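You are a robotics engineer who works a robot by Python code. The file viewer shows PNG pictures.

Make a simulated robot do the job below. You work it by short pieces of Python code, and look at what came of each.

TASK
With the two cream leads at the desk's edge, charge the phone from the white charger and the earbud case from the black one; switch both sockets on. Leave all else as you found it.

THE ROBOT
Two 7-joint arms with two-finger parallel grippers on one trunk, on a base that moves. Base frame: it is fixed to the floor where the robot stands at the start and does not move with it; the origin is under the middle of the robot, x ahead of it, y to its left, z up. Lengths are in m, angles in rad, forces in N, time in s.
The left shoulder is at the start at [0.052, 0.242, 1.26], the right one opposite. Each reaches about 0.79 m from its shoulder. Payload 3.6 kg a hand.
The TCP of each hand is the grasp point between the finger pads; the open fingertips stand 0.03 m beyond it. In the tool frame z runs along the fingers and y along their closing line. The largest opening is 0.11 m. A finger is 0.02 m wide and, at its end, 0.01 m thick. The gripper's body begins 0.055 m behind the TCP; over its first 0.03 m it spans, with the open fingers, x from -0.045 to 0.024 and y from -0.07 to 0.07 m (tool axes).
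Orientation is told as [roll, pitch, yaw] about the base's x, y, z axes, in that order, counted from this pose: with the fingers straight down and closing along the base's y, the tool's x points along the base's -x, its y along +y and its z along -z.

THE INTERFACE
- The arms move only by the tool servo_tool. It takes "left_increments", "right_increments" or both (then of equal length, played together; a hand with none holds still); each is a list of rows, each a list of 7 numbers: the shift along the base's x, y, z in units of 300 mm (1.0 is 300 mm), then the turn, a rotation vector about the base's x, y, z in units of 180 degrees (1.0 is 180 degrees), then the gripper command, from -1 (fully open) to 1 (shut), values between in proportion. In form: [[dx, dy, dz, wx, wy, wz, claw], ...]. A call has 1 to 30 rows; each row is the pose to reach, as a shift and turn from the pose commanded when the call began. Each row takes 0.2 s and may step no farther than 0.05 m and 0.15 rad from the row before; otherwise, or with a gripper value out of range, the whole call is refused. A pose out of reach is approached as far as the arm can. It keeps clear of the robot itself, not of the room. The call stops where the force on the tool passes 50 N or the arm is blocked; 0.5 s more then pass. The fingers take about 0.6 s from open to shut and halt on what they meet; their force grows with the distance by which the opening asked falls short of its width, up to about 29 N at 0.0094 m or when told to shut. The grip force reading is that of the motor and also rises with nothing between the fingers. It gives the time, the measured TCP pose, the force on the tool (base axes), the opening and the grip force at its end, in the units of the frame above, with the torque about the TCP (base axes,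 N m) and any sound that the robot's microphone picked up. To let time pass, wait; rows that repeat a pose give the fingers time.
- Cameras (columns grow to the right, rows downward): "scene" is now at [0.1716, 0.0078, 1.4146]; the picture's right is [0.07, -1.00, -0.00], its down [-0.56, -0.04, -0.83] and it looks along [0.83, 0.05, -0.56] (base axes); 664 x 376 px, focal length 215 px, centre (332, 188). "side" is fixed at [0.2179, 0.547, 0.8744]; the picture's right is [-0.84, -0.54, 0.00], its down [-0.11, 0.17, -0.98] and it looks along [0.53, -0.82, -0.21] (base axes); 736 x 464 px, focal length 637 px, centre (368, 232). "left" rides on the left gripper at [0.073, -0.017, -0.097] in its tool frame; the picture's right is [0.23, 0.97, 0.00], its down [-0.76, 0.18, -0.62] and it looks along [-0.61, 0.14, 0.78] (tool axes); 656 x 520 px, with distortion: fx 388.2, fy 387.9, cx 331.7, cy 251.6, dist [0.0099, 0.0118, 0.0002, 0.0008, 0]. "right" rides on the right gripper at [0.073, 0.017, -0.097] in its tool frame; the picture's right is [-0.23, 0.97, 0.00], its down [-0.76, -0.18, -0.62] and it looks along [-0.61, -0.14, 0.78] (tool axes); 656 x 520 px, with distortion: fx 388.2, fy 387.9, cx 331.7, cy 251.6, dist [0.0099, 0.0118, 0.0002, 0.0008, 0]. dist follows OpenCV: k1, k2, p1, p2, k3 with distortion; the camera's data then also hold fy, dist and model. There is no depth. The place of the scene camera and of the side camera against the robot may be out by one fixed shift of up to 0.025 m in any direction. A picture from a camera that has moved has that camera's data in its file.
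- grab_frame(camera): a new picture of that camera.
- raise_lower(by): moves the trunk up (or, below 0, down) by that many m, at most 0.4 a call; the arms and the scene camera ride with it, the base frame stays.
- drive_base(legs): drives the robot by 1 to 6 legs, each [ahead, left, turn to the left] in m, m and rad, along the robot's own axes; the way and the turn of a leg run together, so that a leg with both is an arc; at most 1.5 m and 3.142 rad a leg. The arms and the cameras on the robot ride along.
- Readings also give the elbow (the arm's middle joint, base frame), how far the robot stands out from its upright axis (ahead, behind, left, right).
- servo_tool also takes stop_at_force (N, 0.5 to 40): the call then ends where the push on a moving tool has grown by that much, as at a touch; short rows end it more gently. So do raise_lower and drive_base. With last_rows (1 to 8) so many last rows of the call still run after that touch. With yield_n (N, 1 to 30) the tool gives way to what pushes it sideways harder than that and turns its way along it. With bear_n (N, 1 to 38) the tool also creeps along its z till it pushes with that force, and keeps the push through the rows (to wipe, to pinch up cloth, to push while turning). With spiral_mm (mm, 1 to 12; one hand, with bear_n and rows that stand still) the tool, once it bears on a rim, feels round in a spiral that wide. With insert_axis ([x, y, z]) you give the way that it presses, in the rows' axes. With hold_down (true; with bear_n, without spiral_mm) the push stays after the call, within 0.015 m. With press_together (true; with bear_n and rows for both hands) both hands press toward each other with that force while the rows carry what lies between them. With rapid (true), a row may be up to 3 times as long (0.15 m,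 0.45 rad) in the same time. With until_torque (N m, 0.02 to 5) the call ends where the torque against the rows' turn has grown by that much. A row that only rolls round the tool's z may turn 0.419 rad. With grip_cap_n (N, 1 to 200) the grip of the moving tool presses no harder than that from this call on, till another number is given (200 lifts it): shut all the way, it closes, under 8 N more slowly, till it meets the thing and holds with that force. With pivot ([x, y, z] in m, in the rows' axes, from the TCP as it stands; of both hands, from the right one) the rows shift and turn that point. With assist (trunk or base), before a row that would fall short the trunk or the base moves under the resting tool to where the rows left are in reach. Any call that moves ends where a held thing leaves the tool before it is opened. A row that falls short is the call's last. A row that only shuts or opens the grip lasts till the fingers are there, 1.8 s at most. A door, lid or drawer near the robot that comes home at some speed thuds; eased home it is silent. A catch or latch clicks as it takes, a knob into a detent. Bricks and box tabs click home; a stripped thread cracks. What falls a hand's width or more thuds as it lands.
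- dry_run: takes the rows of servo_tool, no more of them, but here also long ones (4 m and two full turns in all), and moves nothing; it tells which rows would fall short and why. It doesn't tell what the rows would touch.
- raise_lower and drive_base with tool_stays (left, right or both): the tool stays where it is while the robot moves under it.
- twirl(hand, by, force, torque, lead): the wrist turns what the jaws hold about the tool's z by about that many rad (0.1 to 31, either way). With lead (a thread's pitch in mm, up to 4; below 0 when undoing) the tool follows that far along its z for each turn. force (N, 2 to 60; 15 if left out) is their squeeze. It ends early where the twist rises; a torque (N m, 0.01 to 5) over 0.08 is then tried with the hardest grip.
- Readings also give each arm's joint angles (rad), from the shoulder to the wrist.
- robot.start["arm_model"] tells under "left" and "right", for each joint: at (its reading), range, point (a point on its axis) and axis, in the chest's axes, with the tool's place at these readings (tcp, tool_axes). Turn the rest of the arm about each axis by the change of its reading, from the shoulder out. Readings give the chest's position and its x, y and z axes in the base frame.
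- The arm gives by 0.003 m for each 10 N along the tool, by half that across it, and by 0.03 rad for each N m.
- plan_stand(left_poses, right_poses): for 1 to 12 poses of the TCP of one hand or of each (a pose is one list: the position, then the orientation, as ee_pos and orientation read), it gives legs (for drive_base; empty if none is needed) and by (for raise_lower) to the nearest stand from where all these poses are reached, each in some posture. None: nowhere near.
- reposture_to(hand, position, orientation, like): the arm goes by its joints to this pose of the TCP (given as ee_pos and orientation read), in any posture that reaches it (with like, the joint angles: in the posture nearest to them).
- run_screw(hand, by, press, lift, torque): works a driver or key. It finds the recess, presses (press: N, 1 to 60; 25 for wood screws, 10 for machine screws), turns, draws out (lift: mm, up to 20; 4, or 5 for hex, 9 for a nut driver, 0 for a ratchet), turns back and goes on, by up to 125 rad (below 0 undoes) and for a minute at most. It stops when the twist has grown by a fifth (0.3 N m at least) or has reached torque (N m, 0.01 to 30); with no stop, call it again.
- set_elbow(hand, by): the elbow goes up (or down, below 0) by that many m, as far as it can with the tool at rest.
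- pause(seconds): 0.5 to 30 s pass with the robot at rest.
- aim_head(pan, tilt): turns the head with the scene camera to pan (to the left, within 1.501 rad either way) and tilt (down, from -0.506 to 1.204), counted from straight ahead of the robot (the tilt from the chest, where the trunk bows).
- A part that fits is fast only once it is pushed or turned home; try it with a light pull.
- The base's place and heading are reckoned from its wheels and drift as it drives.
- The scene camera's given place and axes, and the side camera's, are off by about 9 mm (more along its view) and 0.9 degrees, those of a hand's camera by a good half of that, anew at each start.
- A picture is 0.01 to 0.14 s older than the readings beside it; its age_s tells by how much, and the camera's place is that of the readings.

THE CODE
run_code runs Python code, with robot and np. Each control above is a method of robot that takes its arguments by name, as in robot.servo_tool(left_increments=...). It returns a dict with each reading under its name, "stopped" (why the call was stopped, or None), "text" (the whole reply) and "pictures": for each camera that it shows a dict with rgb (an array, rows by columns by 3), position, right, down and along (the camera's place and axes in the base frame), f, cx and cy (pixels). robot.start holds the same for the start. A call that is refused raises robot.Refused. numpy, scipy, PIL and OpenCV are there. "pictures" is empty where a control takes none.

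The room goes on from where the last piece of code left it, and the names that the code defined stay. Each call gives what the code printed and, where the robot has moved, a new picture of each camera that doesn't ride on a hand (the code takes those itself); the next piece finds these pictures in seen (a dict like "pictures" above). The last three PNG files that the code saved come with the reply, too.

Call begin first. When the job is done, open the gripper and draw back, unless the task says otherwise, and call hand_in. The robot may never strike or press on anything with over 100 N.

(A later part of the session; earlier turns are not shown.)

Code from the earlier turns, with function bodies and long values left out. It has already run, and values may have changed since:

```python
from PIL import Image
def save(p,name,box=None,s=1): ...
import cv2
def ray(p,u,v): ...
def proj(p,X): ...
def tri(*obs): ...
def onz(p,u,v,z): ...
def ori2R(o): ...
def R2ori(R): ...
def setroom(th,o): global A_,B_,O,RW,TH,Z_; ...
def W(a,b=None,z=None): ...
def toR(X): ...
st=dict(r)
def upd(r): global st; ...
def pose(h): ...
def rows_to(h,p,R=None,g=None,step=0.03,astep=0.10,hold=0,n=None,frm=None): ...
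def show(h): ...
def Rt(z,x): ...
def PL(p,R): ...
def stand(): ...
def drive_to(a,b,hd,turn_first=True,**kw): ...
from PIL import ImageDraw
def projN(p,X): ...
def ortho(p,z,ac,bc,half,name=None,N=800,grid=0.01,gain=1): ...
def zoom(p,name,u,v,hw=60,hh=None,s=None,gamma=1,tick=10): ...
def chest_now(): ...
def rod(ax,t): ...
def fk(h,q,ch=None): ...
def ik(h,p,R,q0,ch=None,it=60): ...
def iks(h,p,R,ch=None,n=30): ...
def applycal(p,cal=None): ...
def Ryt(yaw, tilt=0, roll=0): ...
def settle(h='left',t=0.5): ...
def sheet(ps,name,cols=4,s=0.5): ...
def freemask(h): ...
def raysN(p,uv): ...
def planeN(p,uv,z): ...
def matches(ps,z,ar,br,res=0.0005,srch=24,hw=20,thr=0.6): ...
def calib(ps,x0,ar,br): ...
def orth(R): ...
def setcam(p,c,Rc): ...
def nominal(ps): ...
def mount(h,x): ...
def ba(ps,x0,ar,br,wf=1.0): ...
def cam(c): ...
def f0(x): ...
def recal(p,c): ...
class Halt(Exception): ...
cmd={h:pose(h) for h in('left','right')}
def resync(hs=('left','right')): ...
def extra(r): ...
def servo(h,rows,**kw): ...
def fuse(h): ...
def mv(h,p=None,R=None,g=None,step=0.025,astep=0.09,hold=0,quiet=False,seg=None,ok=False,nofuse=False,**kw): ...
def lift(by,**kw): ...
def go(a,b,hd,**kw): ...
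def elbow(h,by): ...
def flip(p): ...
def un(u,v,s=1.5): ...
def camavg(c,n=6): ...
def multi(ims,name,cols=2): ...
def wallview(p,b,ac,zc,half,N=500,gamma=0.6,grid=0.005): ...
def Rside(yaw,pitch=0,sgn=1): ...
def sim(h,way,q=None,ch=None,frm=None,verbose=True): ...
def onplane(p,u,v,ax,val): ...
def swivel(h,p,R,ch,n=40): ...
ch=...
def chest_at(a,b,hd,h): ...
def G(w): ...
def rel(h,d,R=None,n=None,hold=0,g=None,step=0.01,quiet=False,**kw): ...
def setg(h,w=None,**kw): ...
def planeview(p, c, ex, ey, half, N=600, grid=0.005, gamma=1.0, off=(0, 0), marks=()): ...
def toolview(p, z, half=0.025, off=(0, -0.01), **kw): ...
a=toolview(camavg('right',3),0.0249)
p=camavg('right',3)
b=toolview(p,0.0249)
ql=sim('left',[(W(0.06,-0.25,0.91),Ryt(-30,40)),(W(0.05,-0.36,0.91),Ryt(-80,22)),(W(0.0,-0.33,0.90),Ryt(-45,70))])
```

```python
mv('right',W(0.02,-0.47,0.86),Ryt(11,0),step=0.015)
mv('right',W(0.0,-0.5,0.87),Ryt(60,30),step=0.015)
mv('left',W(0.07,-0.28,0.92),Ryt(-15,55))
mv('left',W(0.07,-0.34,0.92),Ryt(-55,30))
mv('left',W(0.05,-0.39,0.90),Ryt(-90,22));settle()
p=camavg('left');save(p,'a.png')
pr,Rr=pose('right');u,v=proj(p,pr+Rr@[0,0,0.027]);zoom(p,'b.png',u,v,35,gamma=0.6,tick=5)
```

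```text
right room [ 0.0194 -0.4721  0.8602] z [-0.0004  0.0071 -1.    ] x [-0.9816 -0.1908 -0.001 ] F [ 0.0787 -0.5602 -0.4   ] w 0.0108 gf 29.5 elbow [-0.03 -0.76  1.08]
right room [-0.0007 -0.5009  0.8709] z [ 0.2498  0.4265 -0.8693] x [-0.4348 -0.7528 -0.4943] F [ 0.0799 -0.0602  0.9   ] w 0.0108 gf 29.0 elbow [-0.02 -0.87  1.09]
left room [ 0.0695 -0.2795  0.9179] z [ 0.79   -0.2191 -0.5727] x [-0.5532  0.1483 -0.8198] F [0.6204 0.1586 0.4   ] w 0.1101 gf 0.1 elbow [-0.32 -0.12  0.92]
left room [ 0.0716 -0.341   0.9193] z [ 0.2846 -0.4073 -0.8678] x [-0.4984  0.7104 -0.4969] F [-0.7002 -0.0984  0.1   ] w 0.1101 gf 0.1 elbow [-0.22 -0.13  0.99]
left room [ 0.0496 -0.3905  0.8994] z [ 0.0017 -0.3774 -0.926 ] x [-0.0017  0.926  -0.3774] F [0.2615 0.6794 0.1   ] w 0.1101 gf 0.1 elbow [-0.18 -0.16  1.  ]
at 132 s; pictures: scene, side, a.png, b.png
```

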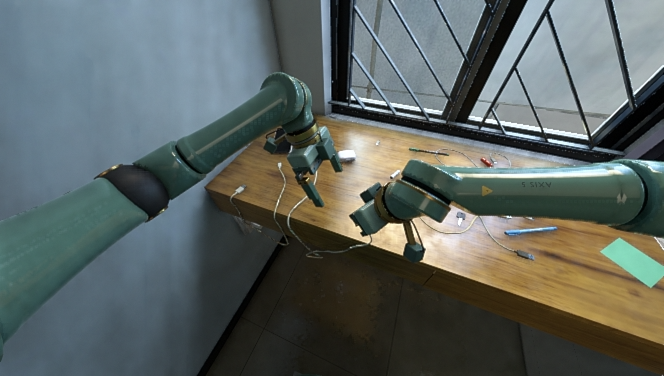

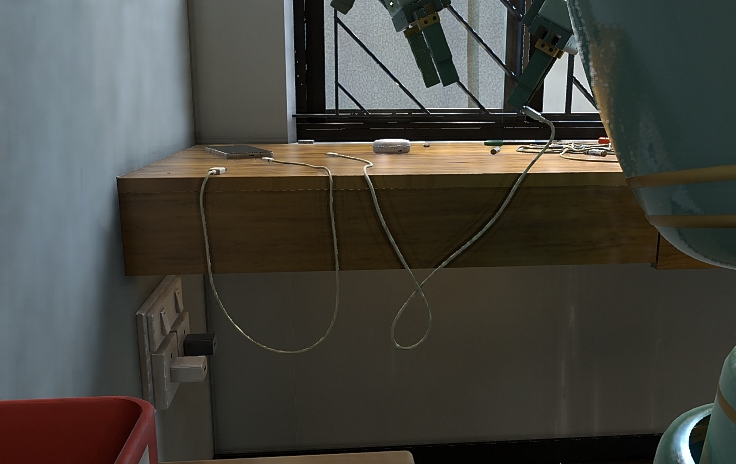

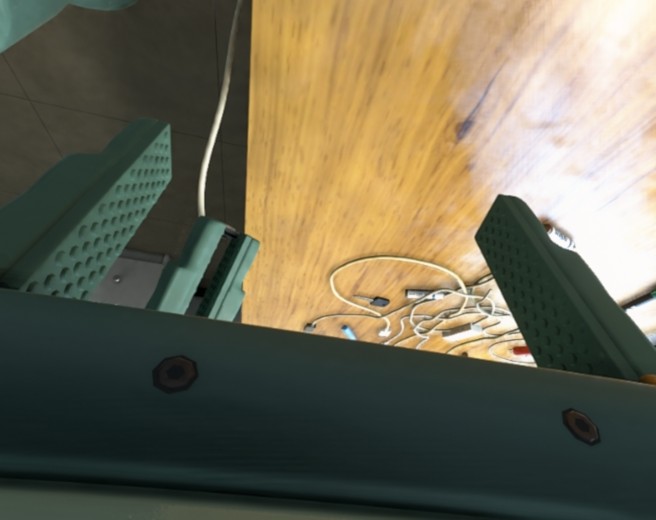

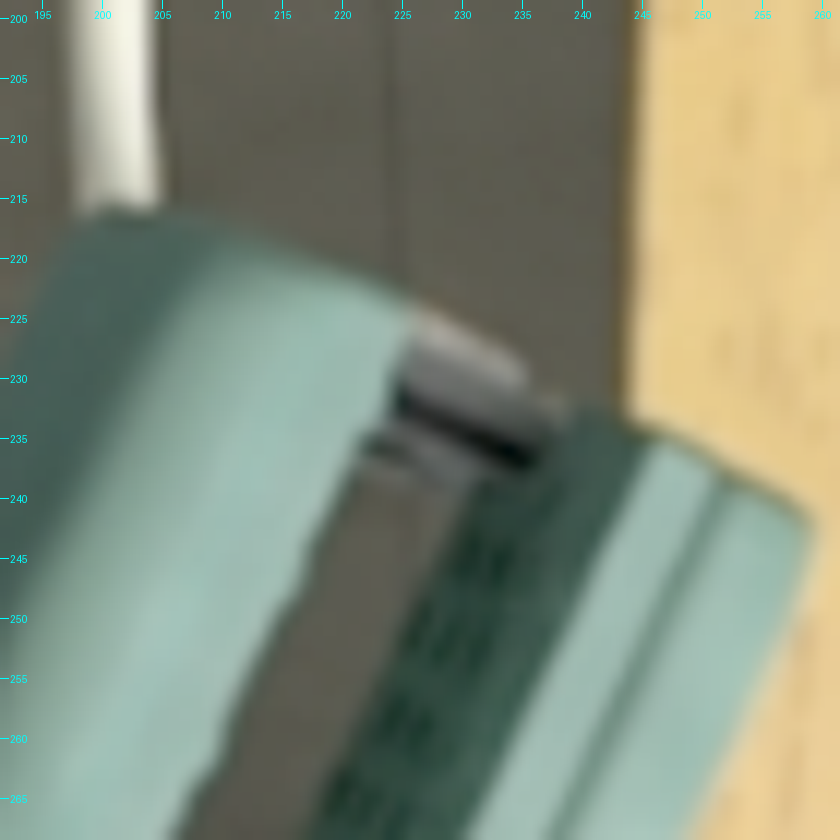

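```python
mv('left',W(0.045,-0.405,0.885),Ryt(-112,28));settle()
p=camavg('left');save(p,'a.png')
pr,Rr=pose('right');T=pr+Rr@[0,0,0.0269];print(Rr.T@(p['position']-T))
planeview(p,T,Rr[:,1],-Rr[:,2],0.012,grid=0.002,gamma=0.6).save('b.png')
```

```text
left room [ 0.0445 -0.4039  0.8853] z [-0.1774 -0.4359 -0.8823] x [ 0.3291  0.8187 -0.4706] F [1.0602 0.0776 0.2   ] w 0.1101 gf 0.0 elbow [-0.18 -0.19  0.99]
[-0.2047  0.0384  0.0172]
at 135 s; pictures: scene, side, a.png, b.png
```

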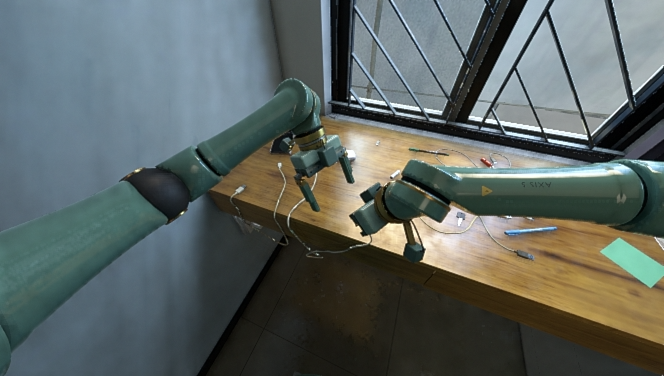

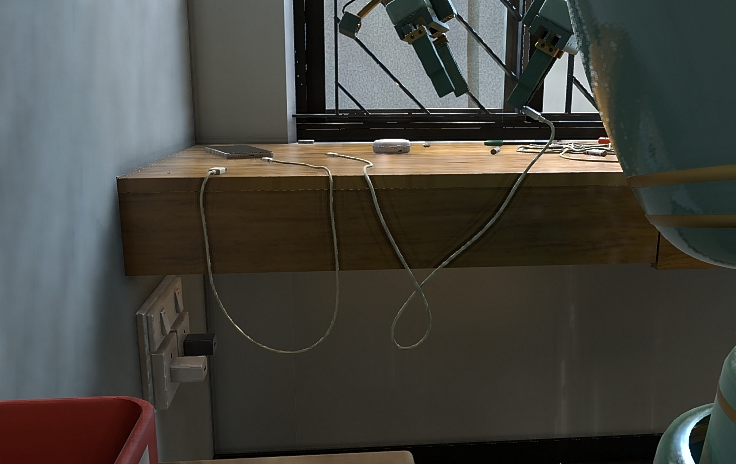

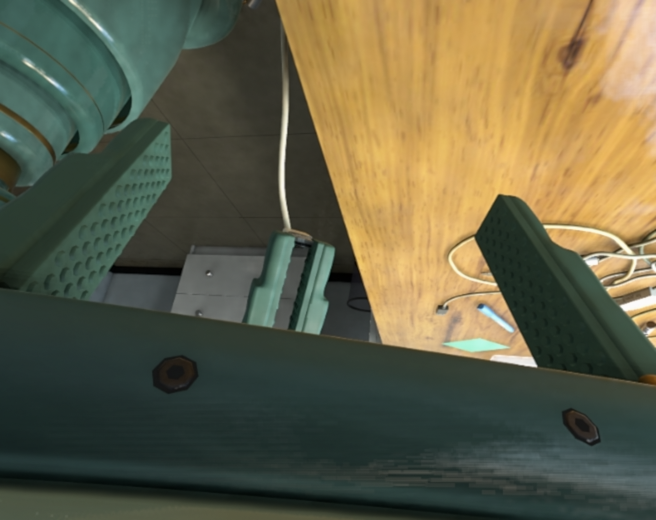

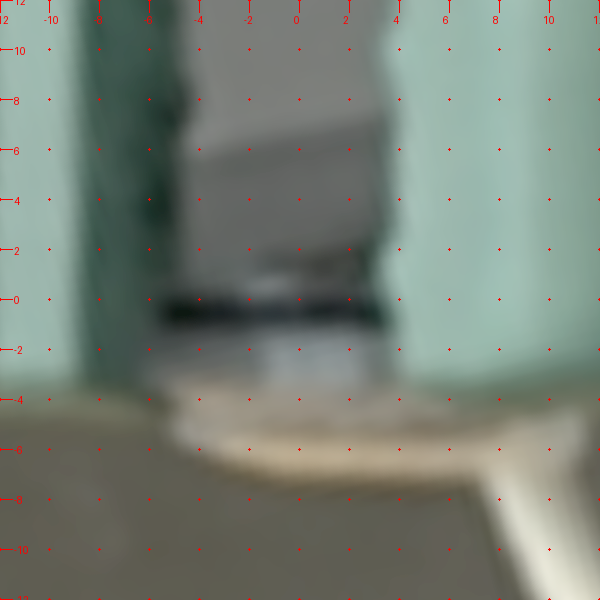

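```python
mv('left',W(0.06,-0.35,0.92),Ryt(-70,30))
mv('right',W(-0.02,-0.53,0.88),Ryt(0,0),step=0.015)
mv('right',W(-0.03,-0.51,0.885),Ryt(-85,0),step=0.015)
mv('left',W(0.0,-0.36,0.91),Ryt(-45,70))
def handover_target(flip,phi=40,xf=0.0115,zc=0.0282,back=0.0015,frm=None):
    pr,Rr=frm or cmd['right']; u=-Rr[:,0]; n=Rr[:,2]*(1 if flip else -1)   # n: insert side = left tool y
    w=np.cross(n,u); f=np.radians(phi); z=np.cos(f)*u-np.sin(f)*w; x=np.sin(f)*u+np.cos(f)*w
    K=pr+Rr@[xf+back,0,zc]
    return K-0.03*z-0.01*x,np.column_stack([x,np.cross(z,x),z])
pt,Rl=handover_target(True);print(toR(pt),RW.T@Rl)
q=sim('left',[(pt-0.09*Rl[:,2]+[0,0,0.02],Rl),(pt,Rl)])
```

```text
left room [ 0.0604 -0.3503  0.92  ] z [ 0.1683 -0.4657 -0.8688] x [-0.2986  0.8159 -0.4951] F [0.4213 0.559  0.1   ] w 0.1101 gf 0.0 elbow [-0.21 -0.13  1.  ]
right room [-0.0196 -0.5294  0.8799] z [-0.005  0.002 -1.   ] x [-1.     0.002  0.005] F [ 0.4398 -0.081   0.1   ] w 0.0108 gf 29.6 elbow [-0.02 -0.82  1.1 ]
right room [-0.0299 -0.511   0.885 ] z [-0.0022  0.0018 -1.    ] x [-0.0917  0.9958  0.002 ] F [ 0.86  -0.022 -1.3  ] w 0.0108 gf 29.1 elbow [-0.03 -0.8   1.06]
left room [-0.0006 -0.3583  0.91  ] z [ 0.6642 -0.6649 -0.3418] x [-0.2413  0.242  -0.9398] F [-0.1597  0.1204 -0.5   ] w 0.1101 gf 0.0 elbow [-0.39 -0.15  0.88]
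[-0.0453 -0.469   0.8568] [[-0.7065 -0.0004  0.7078]
 [-0.7078  0.0004 -0.7065]
 [ 0.0001 -1.     -0.0006]]
err 0.0 q [-0.23  0.48 -0.2   2.22  1.89 -0.62  0.37] sh [-0.41 -0.33  1.14] el [-0.53 -0.21  0.87] wr [-0.24 -0.27  0.88]
err 0.0 q [ 0.01  0.32 -0.41  2.03  1.62 -0.56  0.49] sh [-0.41 -0.33  1.14] el [-0.46 -0.25  0.84] wr [-0.18 -0.33  0.86]
at 150 s; pictures: scene, side
```

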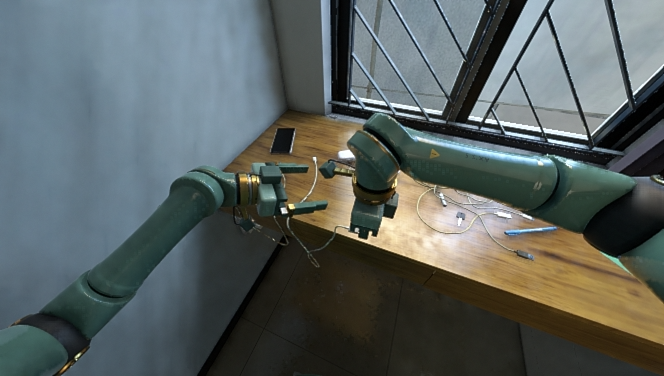

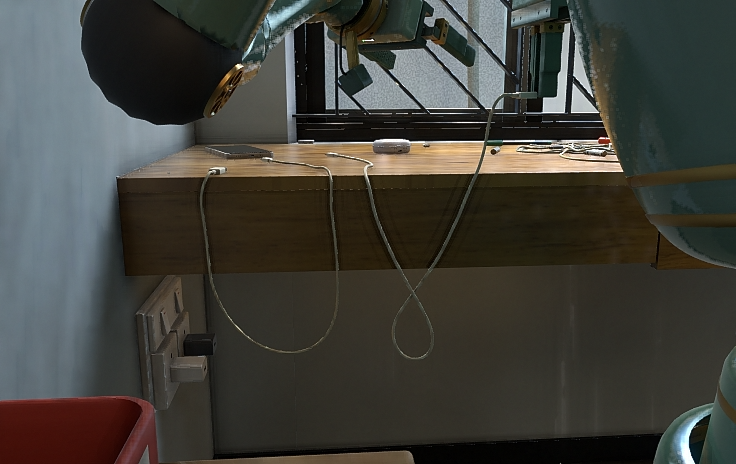

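```python
mv('left',W(-0.06,-0.38,0.90),Ryt(-45,80),g=G(0.036))
mv('left',pt-0.07*Rl[:,2]+[0,0,0.015],Rl)
mv('left',pt-0.045*Rl[:,2],Rl,hold=2);settle()
pl=camavg('left',3);prr=camavg('right',3)
save(pl,'a.png');save(prr,'b.png')
d=robot.dry_run(left_increments=rows_to('left',pt,Rl,n=5,frm=cmd['left']));print(d['text'])
```

```text
left room [-0.0604 -0.3799  0.8999] z [ 0.6984 -0.6933 -0.1778] x [-0.1244  0.1271 -0.9841] F [-0.0394  0.2801  0.    ] w 0.0366 gf 0.1 elbow [-0.46 -0.17  0.87]
left room [-0.0952 -0.4202  0.8728] z [ 0.7104 -0.7038 -0.0038] x [-0.7038 -0.7104  0.001 ] F [0.  0.  0.3] w 0.0366 gf 0.0 elbow [-0.5  -0.2   0.87]
left room [-0.0763 -0.4394  0.8581] z [ 0.709  -0.7052 -0.0038] x [-0.7052 -0.709  -0.003 ] F [-0.6192  0.3414  0.    ] w 0.0366 gf 0.0 elbow [-0.49 -0.21  0.86]
every row is in reach
at 159 s; pictures: scene, side, a.png, b.png
```

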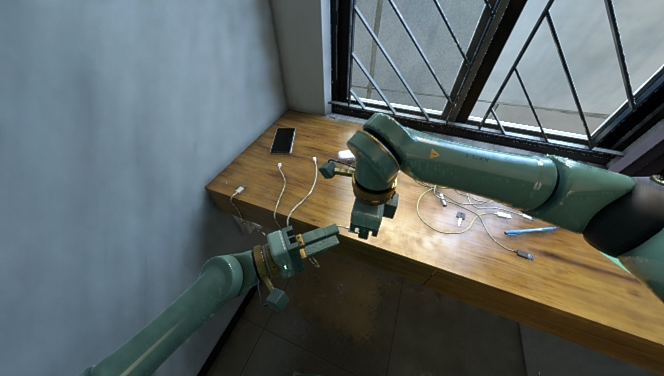

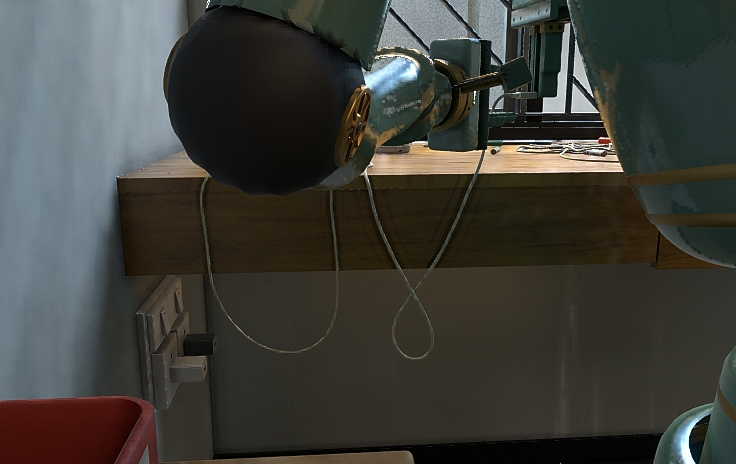

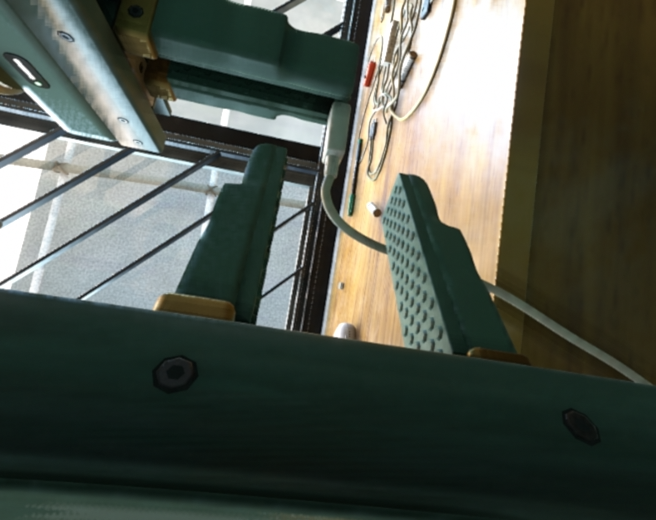

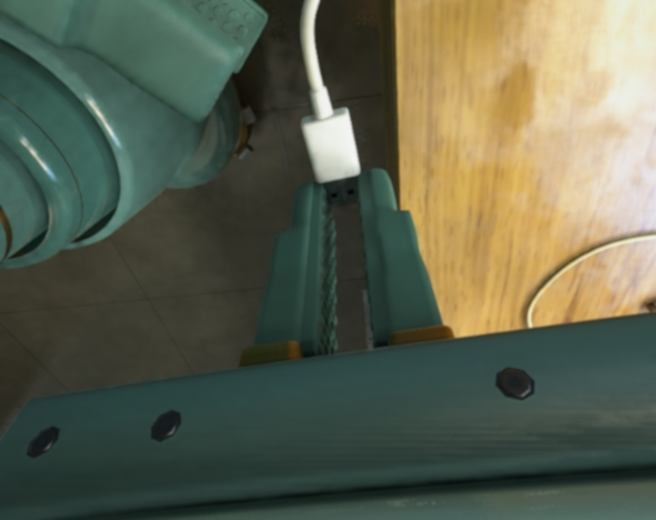

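```python
PHI=np.radians(40)
def plugframe(p):
    # nominal plug axes in the left hand; origin at the leading finger corner K
    tp,R=(p['tp'],p['tR']) if isinstance(p,dict) else p
    u=np.cos(PHI)*R[:,2]+np.sin(PHI)*R[:,0];n=R[:,1];w=np.cross(n,u)
    return tp+0.03*R[:,2]+0.01*R[:,0],u,w,n
def sideview(p,woff=0.00725,half=0.025,off=(-0.005,0),**kw):
    K,u,w,n=plugframe(p);return planeview(p,K+w*woff,u,n,half,off=off,**kw)
mv('left',pt-0.006*Rl[:,2],Rl,hold=2,step=0.008,stop_at_force=4);settle()
pl=camavg('left',3);prr=camavg('right',3)
multi([sideview(pl,0.00725-0.006*np.sin(PHI),gamma=0.7),toolview(prr,0.025,off=(0,-0.02))],'a.png');save(pl,'b.png')
```

```text
left room [-0.0496 -0.4632  0.8574] z [ 0.709  -0.7052  0.0052] x [-0.7052 -0.709   0.001 ] F [0.2407 0.3195 0.2   ] w 0.0366 gf 0.1 elbow [-0.46 -0.23  0.84]
at 162 s; pictures: scene, side, a.png, b.png
```

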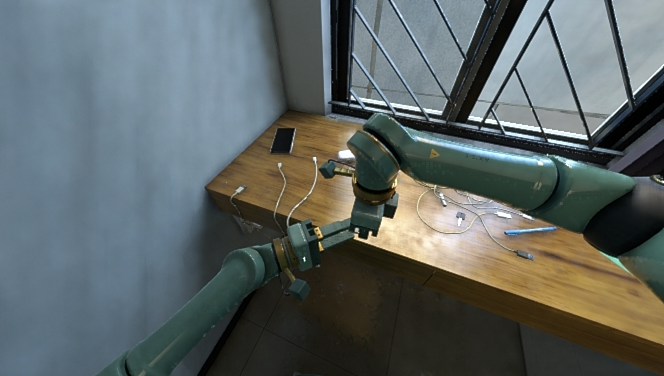

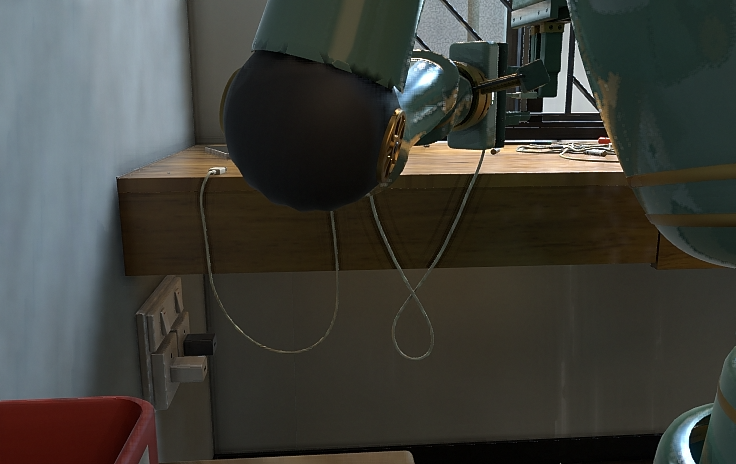

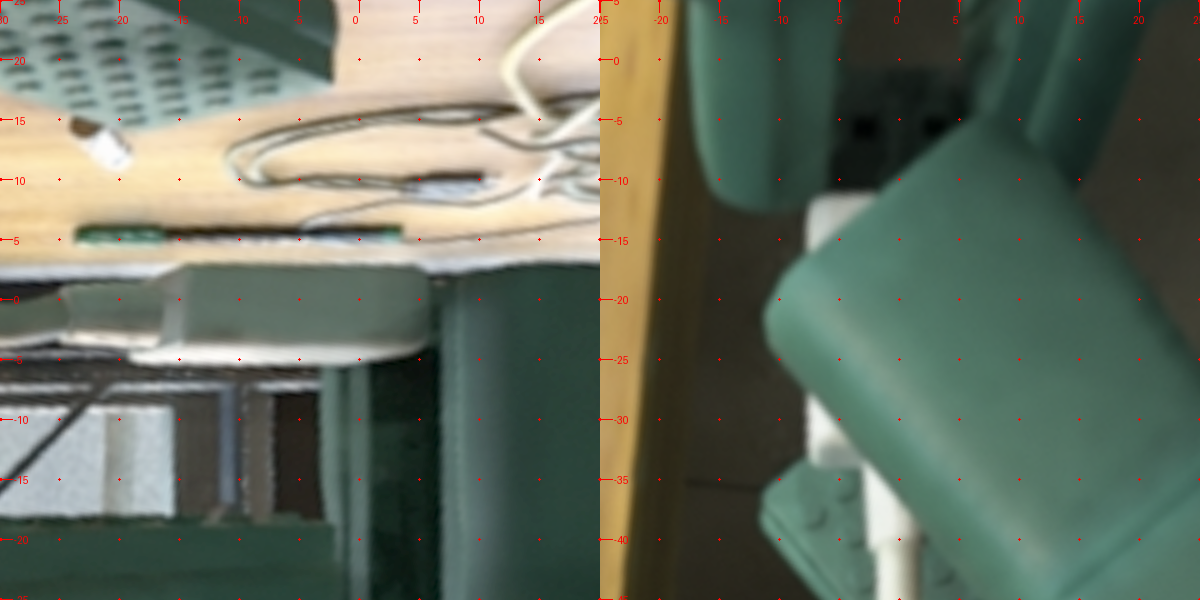

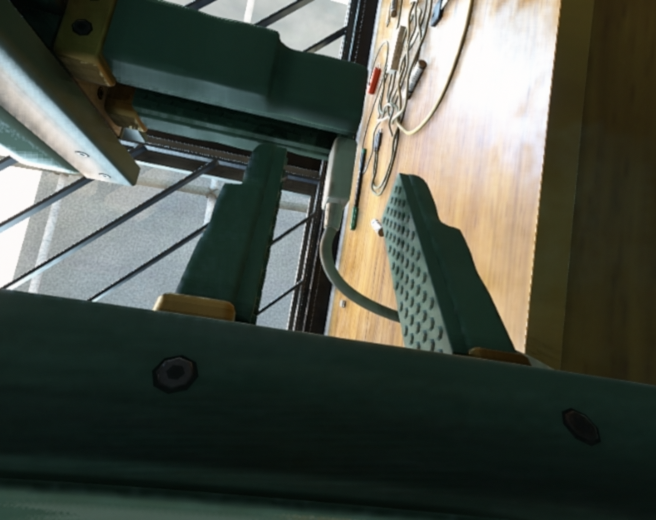

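```python
def relw(h,d,**kw): return rel(h,RW.T@np.array(d),**kw)
relw('left',0.0057*Rl[:,2]-0.0006*Rl[:,1],n=3,hold=2)
setg('left',0.016)
a=sideview(camavg('left',3),gamma=0.7);b=toolview(camavg('right',3),0.025,off=(0,-0.02))
setg('left');show('right')
c=sideview(camavg('left',3),gamma=0.7);d=toolview(camavg('right',3),0.025,off=(0,-0.02))
multi([a,b,c,d],'a.png')
```

```text
left room [-0.0452 -0.4671  0.8567] z [ 0.709  -0.7052  0.0052] x [-0.7052 -0.709   0.001 ] F [ 0.1805  0.2396 -0.2   ] w 0.0366 gf 0.1 elbow [-0.45 -0.24  0.84]
left room [-0.0448 -0.4671  0.8563] z [ 0.709  -0.7052  0.0052] x [-0.7052 -0.709   0.001 ] F [ 0.279  -0.4606 -0.2   ] w 0.0164 gf 0.1 elbow [-0.45 -0.24  0.84]
left room [-0.0452 -0.4673  0.8566] z [ 0.709  -0.7052  0.0022] x [-0.7052 -0.709   0.001 ] F [0.8414 0.6181 0.2   ] w 0.0065 gf 29.4 elbow [-0.45 -0.23  0.84]
right room [-0.03   -0.5111  0.885 ] z [-0.002  -0.0002 -1.    ] x [-0.0917  0.9958  0.    ] F [ 0.7986 -0.6018  0.1   ] w 0.0108 gf 29.2 elbow [-0.03 -0.8   1.06]
at 165 s; pictures: scene, side, a.png
```

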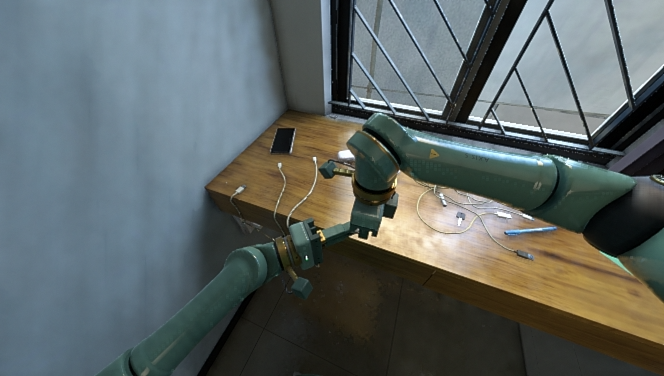

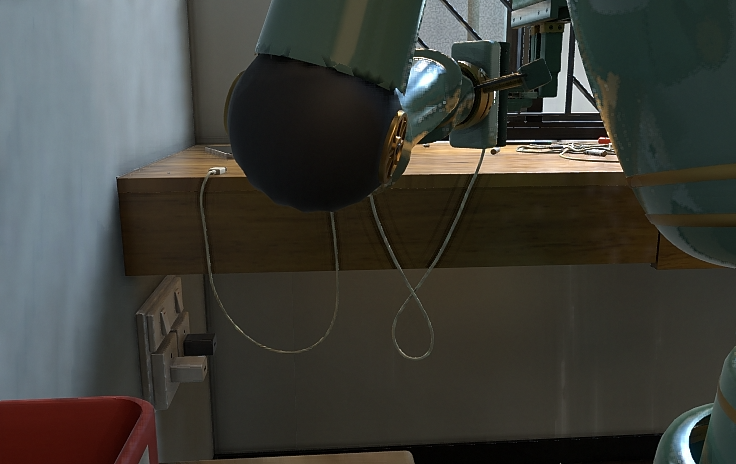

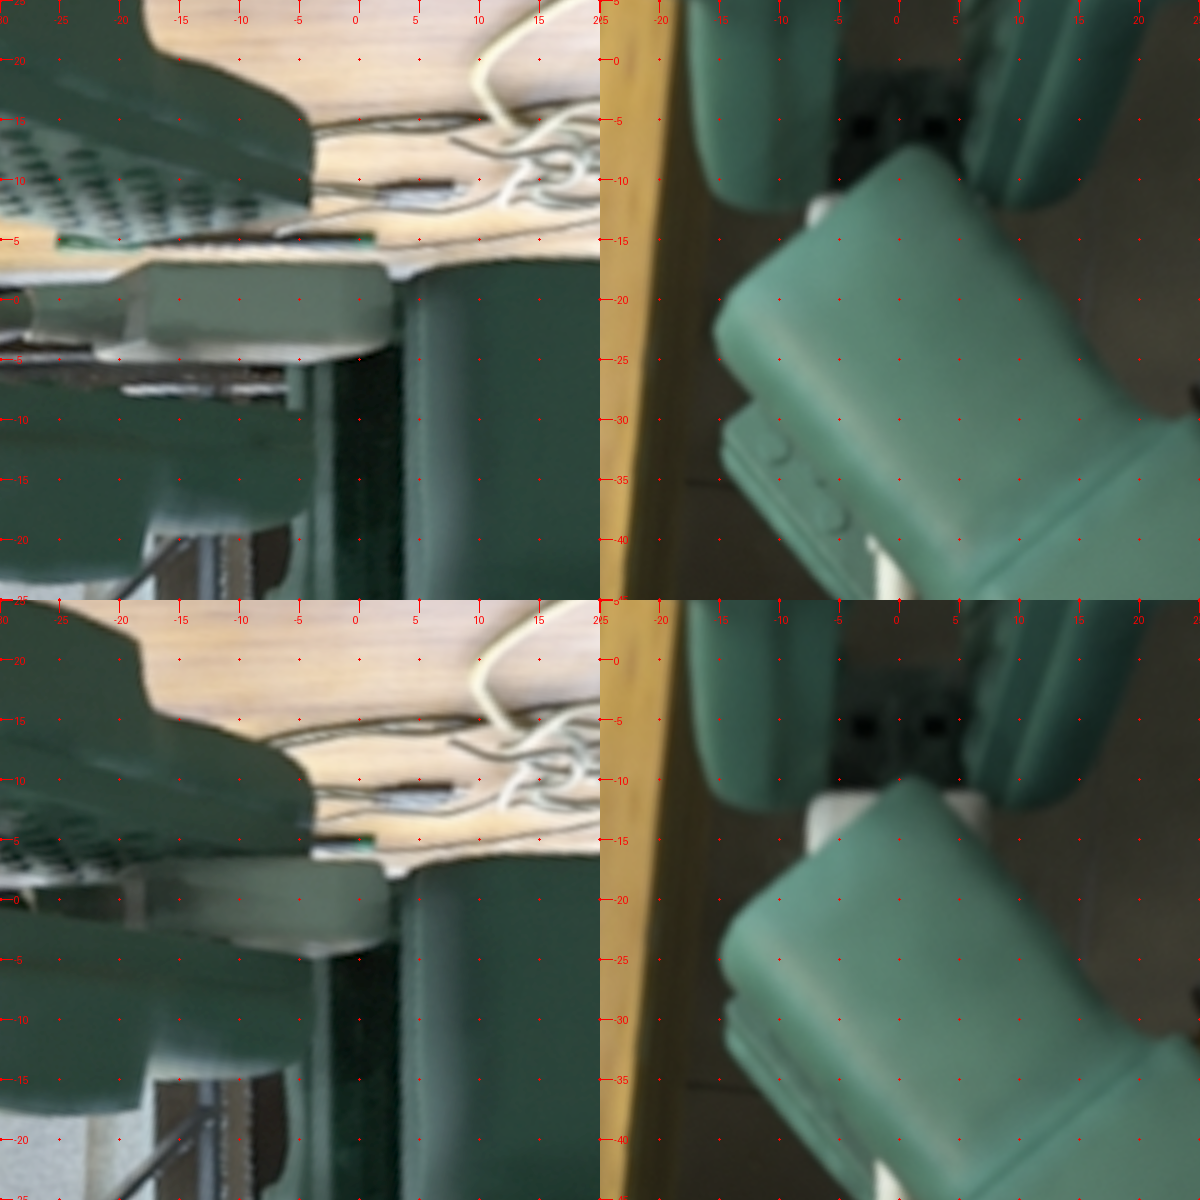

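```python
setg('right',0.05)
p1=camavg('right',4)
Kl,ul,wl,nl=plugframe(cmd['left'])
mv('right',cmd['right'][0]+0.05*ul+[0,0,0.012],Ryt(-85,-8),step=0.012,g=G(0.08),hold=2);settle()
p2=camavg('right',4);pl=camavg('left',4)
def topview(p,noff,frm,half=0.02,off=(0,0.0),**kw):
    K,u,w,n=plugframe(frm);return planeview(p,K+n*noff,w,u,half,off=off,**kw)
multi([topview(p1,-0.00225,cmd['left'],gamma=0.6,grid=0.002),topview(p2,-0.00225,cmd['left'],gamma=0.6,grid=0.002),sideview(pl,0.00575,half=0.02,off=(0,0),gamma=0.7,grid=0.002)],'a.png');save(p2,'b.png')
```

```text
right room [-0.03   -0.5082  0.8859] z [-0.002  -0.0002 -1.    ] x [-0.0917  0.9958  0.    ] F [-0.221  -0.4595 -0.4   ] w 0.05 gf 0.0 elbow [-0.03 -0.8   1.06]
right room [-0.0255 -0.5596  0.8972] z [-0.0117  0.1391 -0.9902] x [-0.0829  0.9867  0.1395] F [-0.3009 -0.3993 -0.6   ] w 0.0799 gf 0.1 elbow [-0.04 -0.87  1.05]
at 168 s; pictures: scene, side, a.png, b.png
```

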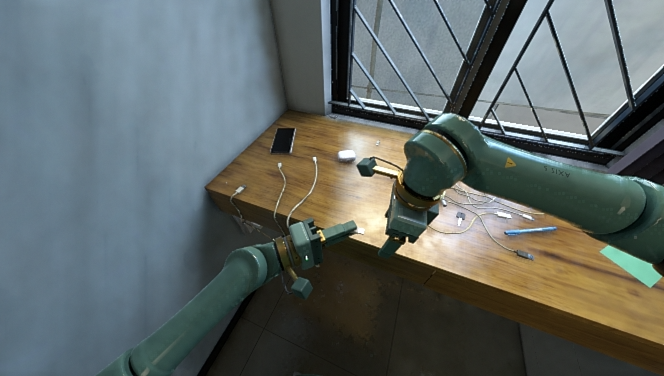

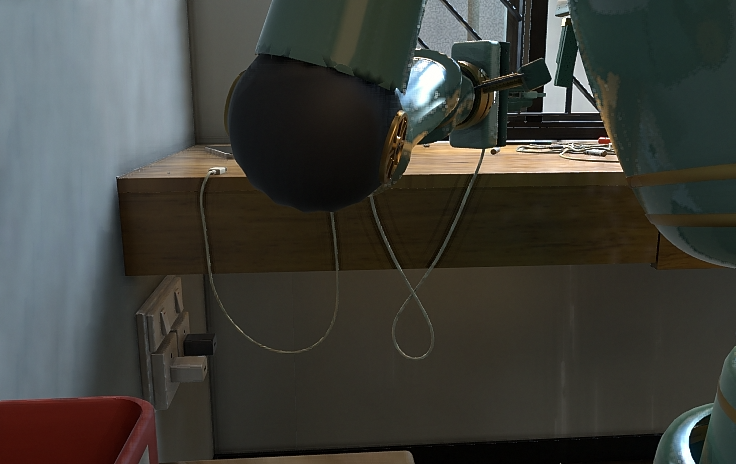

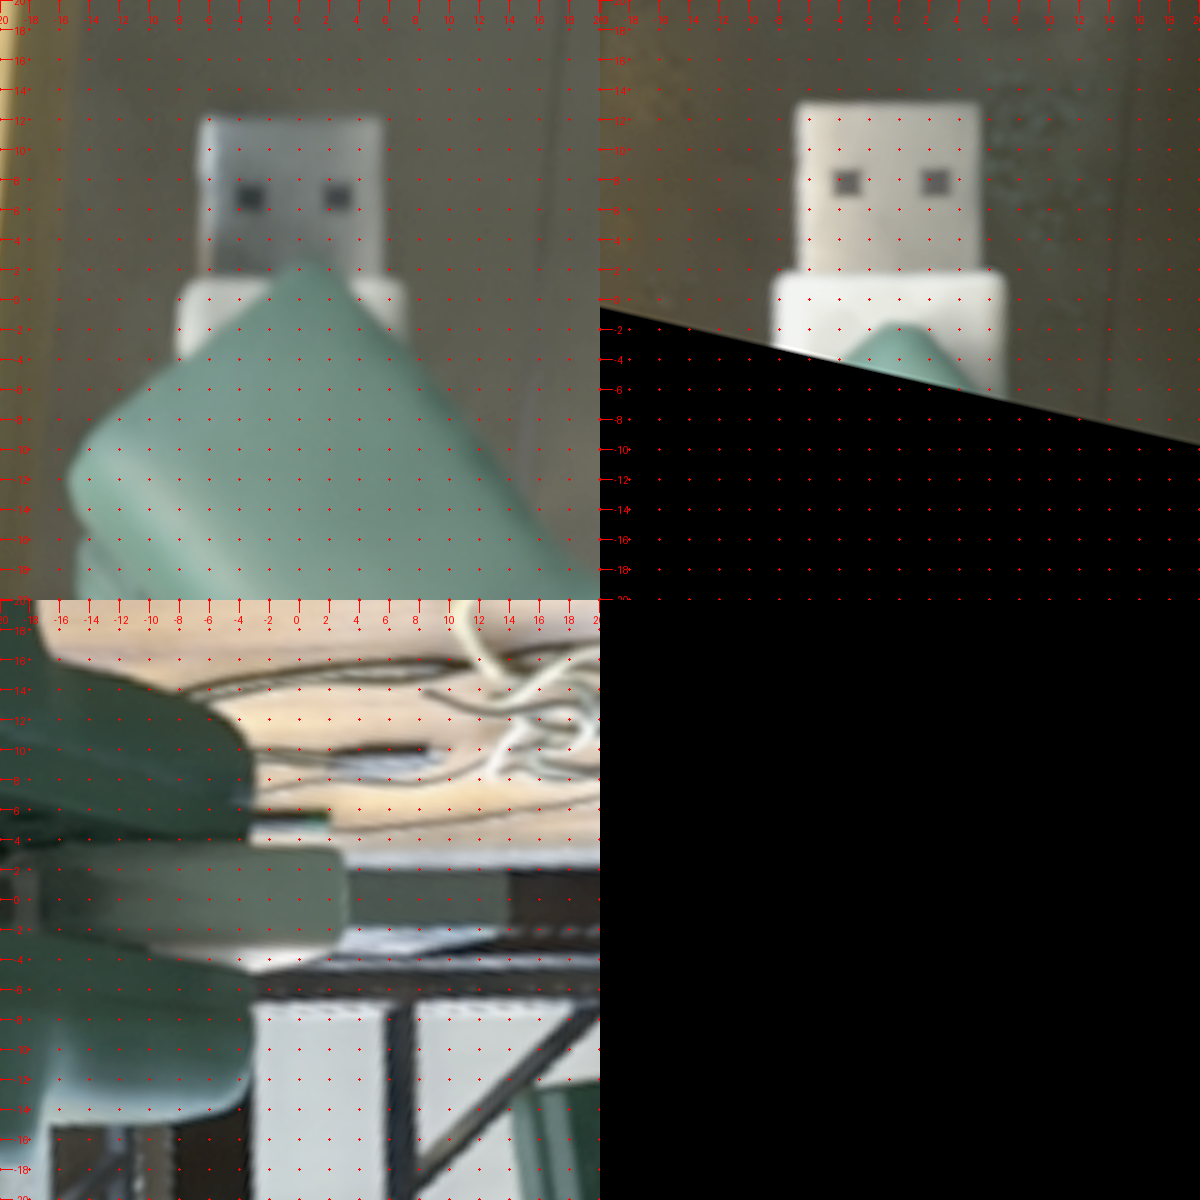

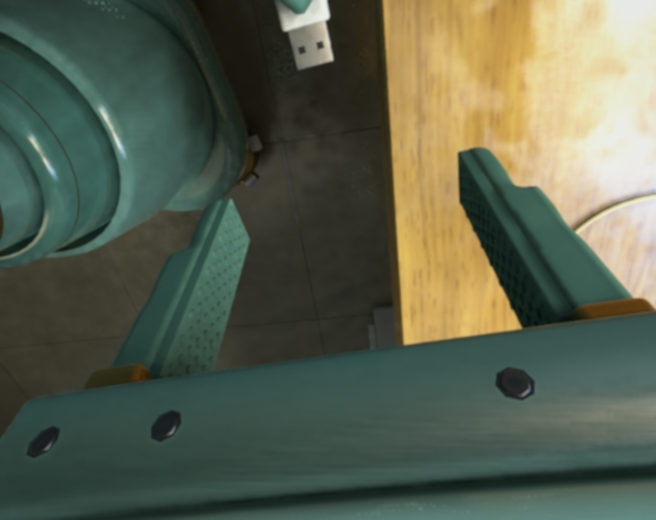

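```python
TIP=np.array([0.014,-0.0004,0.0])
mv('right',W(-0.05,-0.66,0.90),Ryt(-50,0),g=G(0.03))
mv('right',W(-0.14,-0.85,0.85),Ryt(-10,0))
mv('right',W(-0.24,-0.93,0.72),Ryt(-10,0))
print(st['right_joint angles'])
RI=Rside(50,0,-1)
def tcp_for(tip,R=None):
    R=RI if R is None else R
    K,u,w,n=plugframe((np.zeros(3),R));return np.array(tip)-(K+TIP[0]*u+TIP[1]*w+TIP[2]*n)
print(toR(tcp_for(W(0.175,-0.0674,0.4695))))
q=sim('left',[(W(-0.06,-0.41,0.85),Ryt(-20,80)),(W(-0.07,-0.36,0.83),Rside(10,-10,-1)),(W(-0.08,-0.30,0.76),Rside(30,-10,-1)),(W(-0.08,-0.27,0.71),Rside(35,-10,-1))])
sa,sh=stand()
for hh,z in [(-0.2,0.63),(-0.28,0.55),(-0.36,0.47)]:
    ch=chest_at(*sa,sh,hh);q=sim('left',[(W(-0.08,-0.27,z),Rside(35,-10,-1))],q=q,ch=ch)
q=sim('left',[(W(-0.02,-0.2,0.45),Rside(45,0,-1)),(W(0.1,-0.17,0.46),RI),(tcp_for(W(0.175,-0.09,0.4695)),RI),(tcp_for(W(0.175,-0.056,0.4695)),RI)],q=q,ch=ch)
```

```text
right room [-0.05   -0.6587  0.8987] z [-0.0028  0.0002 -1.    ] x [-0.6448  0.7643  0.002 ] F [-0.721  -0.4584  0.2   ] w 0.0299 gf 0.0 elbow [-0.05 -0.95  1.09]
  >> right hand out of reach, approached as far as the arm can: row 6 (row 6: joint 4 at its end (1 is at the shoulder); short by 0.018 m and 0.052 rad)
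right room [-0.1014 -0.7689  0.8713] z [-0.0022 -0.0022 -1.    ] x [-0.8947  0.4466  0.001 ] F [ 0.4826  1.1389 -0.6   ] w 0.0299 gf 0.1 elbow [-0.14 -1.05  1.11]
Traceback (most recent call last):
  File "code41", line 4, in <module>
    mv('right',W(-0.14,-0.85,0.85),Ryt(-10,0))
    ~~^^^^^^^^^^^^^^^^^^^^^^^^^^^^^^^^^^^^^^^^
  File "code18", line 37, in mv
    show(h);resync([h]);raise Halt('fell short')
                        ^^^^^^^^^^^^^^^^^^^^^^^^
Halt: fell short
at 171 s; pictures: scene, side
```

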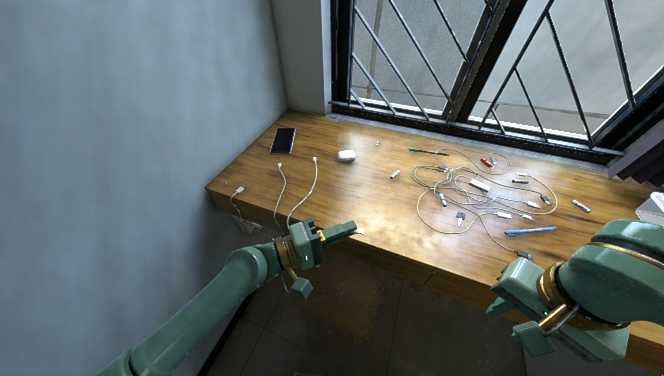

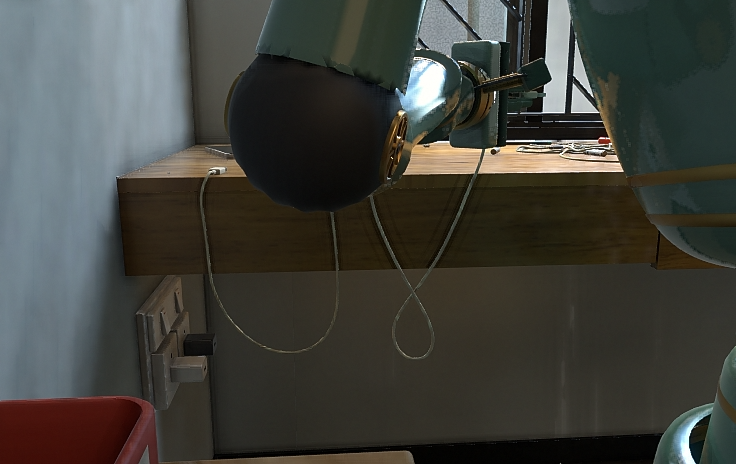

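```python
mv('right',W(-0.13,-0.83,0.78),Ryt(-15,0))
mv('right',W(-0.25,-0.93,0.62),Ryt(-10,0))
print(st['right_joint angles'])
RI=Rside(50,0,-1)
def tcp_for(tip,R=None):
    R=RI if R is None else R
    K,u,w,n=plugframe((np.zeros(3),R));return np.array(tip)-(K+TIP[0]*u+TIP[1]*w+TIP[2]*n)
print(toR(tcp_for(W(0.175,-0.0674,0.4695))))
q=sim('left',[(W(-0.06,-0.41,0.85),Ryt(-20,80)),(W(-0.07,-0.36,0.83),Rside(10,-10,-1)),(W(-0.08,-0.30,0.76),Rside(30,-10,-1)),(W(-0.08,-0.27,0.71),Rside(35,-10,-1))])
sa,sh=stand()
for hh,z in [(-0.2,0.63),(-0.28,0.55),(-0.36,0.47)]:
    ch=chest_at(*sa,sh,hh);q=sim('left',[(W(-0.08,-0.27,z),Rside(35,-10,-1))],q=q,ch=ch)
q=sim('left',[(W(-0.02,-0.2,0.45),Rside(45,0,-1)),(W(0.1,-0.17,0.46),RI),(tcp_for(W(0.175,-0.09,0.4695)),RI),(tcp_for(W(0.175,-0.056,0.4695)),RI)],q=q,ch=ch)
```

```text
right room [-0.1313 -0.832   0.7782] z [-0.001   0.0003 -1.    ] x [-0.9656  0.26    0.001 ] F [ 0.5405  0.2188 -1.1   ] w 0.0299 gf 0.1 elbow [-0.2  -1.09  1.09]
  >> right hand out of reach, approached as far as the arm can: row 5 (row 5: joint 5 at its end (1 is at the shoulder); short by 0.012 m and 0.017 rad)
right room [-0.1876 -0.8819  0.7011] z [-0.007   0.0056 -1.    ] x [-0.9772  0.2123  0.008 ] F [ 0.1597 -0.1204  0.2   ] w 0.0299 gf 0.1 elbow [-0.25 -1.1   1.07]
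Traceback (most recent call last):
  File "code42", line 3, in <module>
    mv('right',W(-0.25,-0.93,0.62),Ryt(-10,0))
    ~~^^^^^^^^^^^^^^^^^^^^^^^^^^^^^^^^^^^^^^^^
  File "code18", line 37, in mv
    show(h);resync([h]);raise Halt('fell short')
                        ^^^^^^^^^^^^^^^^^^^^^^^^
Halt: fell short
at 175 s; pictures: scene, side
```

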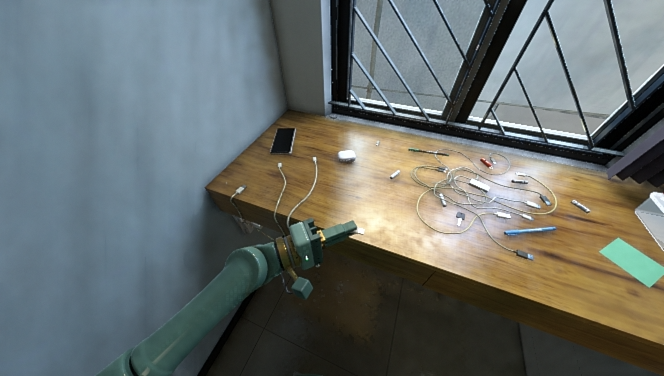

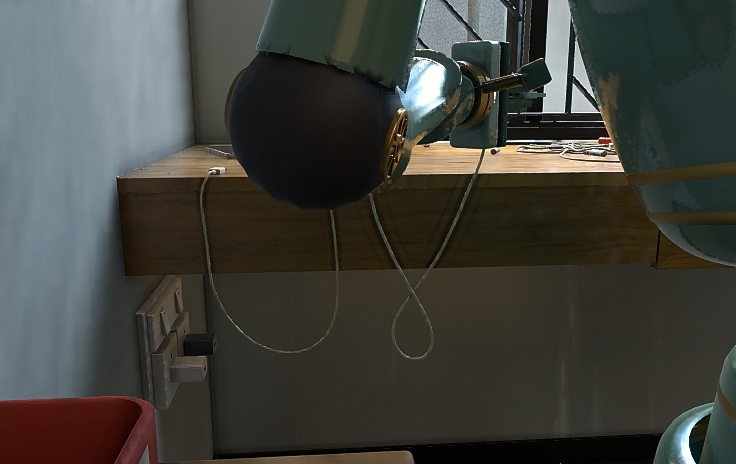

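```python
print(st['right_joint angles'])
RI=Rside(50,0,-1)
def tcp_for(tip,R=None):
    R=RI if R is None else R
    K,u,w,n=plugframe((np.zeros(3),R));return np.array(tip)-(K+TIP[0]*u+TIP[1]*w+TIP[2]*n)
print(toR(tcp_for(W(0.175,-0.0674,0.4695))))
q=sim('left',[(W(-0.06,-0.41,0.85),Ryt(-20,80)),(W(-0.07,-0.36,0.83),Rside(10,-10,-1)),(W(-0.08,-0.30,0.76),Rside(30,-10,-1)),(W(-0.08,-0.27,0.71),Rside(35,-10,-1))])
sa,sh=stand()
for hh,z in [(-0.2,0.63),(-0.28,0.55),(-0.36,0.47)]:
    ch=chest_at(*sa,sh,hh);q=sim('left',[(W(-0.08,-0.27,z),Rside(35,-10,-1))],q=q,ch=ch)
q=sim('left',[(W(-0.02,-0.2,0.45),Rside(45,0,-1)),(W(0.1,-0.17,0.46),RI),(tcp_for(W(0.175,-0.09,0.4695)),RI),(tcp_for(W(0.175,-0.056,0.4695)),RI)],q=q,ch=ch)
```

```text
[0.562, 1.433, -1.471, 2.307, -2.855, 1.126, -1.862]
[ 0.163  -0.1108  0.4695]
err 0.0 q [-0.19  0.28 -0.35  2.24  0.41 -0.46 -0.06] sh [-0.41 -0.33  1.14] el [-0.51 -0.27  0.85] wr [-0.24 -0.35  0.88]
err 0.0 q [-0.31  0.06 -0.37  2.19 -0.82 -0.52 -0.6 ] sh [-0.41 -0.33  1.14] el [-0.54 -0.34  0.85] wr [-0.25 -0.39  0.86]
err 0.0002 q [-0.33 -0.3  -0.07  1.92 -1.73 -0.35  0.09] sh [-0.41 -0.33  1.14] el [-0.52 -0.44  0.87] wr [-0.24 -0.39  0.79]
err 0.0 q [-0.23 -0.2  -0.06  1.7  -1.82 -0.55  0.42] sh [-0.41 -0.33  1.14] el [-0.5  -0.41  0.85] wr [-0.23 -0.38  0.74]
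err 0.0 q [-0.23 -0.19 -0.09  1.77 -1.84 -0.57  0.46] sh [-0.38 -0.32  1.06] el [-0.5  -0.4   0.78] wr [-0.23 -0.38  0.66]
err 0.0 q [-0.23 -0.15 -0.13  1.83 -1.87 -0.62  0.55] sh [-0.35 -0.32  0.97] el [-0.49 -0.39  0.71] wr [-0.23 -0.38  0.58]
err 0.0 q [-0.21 -0.11 -0.17  1.88 -1.92 -0.69  0.65] sh [-0.31 -0.31  0.89] el [-0.49 -0.38  0.64] wr [-0.23 -0.38  0.5 ]
err 0.0 q [ 0.1  -0.1  -0.05  1.56 -1.94 -0.91  0.88] sh [-0.31 -0.31  0.89] el [-0.4  -0.36  0.6 ] wr [-0.15 -0.33  0.45]
err 0.0 q [ 0.49 -0.17  0.05  1.26 -1.89 -0.89  0.74] sh [-0.31 -0.31  0.89] el [-0.28 -0.35  0.58] wr [-0.02 -0.32  0.46]
err 0.0001 q [ 0.72 -0.11  0.08  1.04 -1.87 -0.87  0.74] sh [-0.31 -0.31  0.89] el [-0.22 -0.33  0.59] wr [ 0.04 -0.28  0.47]
err 0.0 q [ 0.74 -0.05  0.1   1.02 -1.86 -0.82  0.75] sh [-0.31 -0.31  0.89] el [-0.21 -0.3   0.59] wr [ 0.04 -0.24  0.47]
at 175 s; pictures: none, as the robot has not moved
```

```python
mv('left',W(-0.05,-0.41,0.85),Ryt(-20,80),step=0.015)
mv('left',W(-0.06,-0.33,0.83),Rside(10,-10,-1),step=0.015)
print(st['left_joint angles'])
upd(robot.aim_head(pan=0.45,tilt=0.95))
p=cam('scene');save(p,'a.png',(180,60,500,300),3)
```

```text
left room [-0.0499 -0.4112  0.8504] z [ 0.9228 -0.3408 -0.1798] x [-0.1678  0.0645 -0.9837] F [0.14   0.0197 0.1   ] w 0.0065 gf 29.2 elbow [-0.5  -0.27  0.84]
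left room [-0.0598 -0.3286  0.8293] z [ 0.9698  0.1698 -0.1749] x [-0.1729  0.9849 -0.003 ] F [ 0.081   0.4398 -0.2   ] w 0.0065 gf 28.8 elbow [-0.53 -0.3   0.85]
[-0.253, 0.171, -0.333, 2.196, -0.705, -0.569, -0.562]
at 188 s; pictures: scene, side, a.png
```

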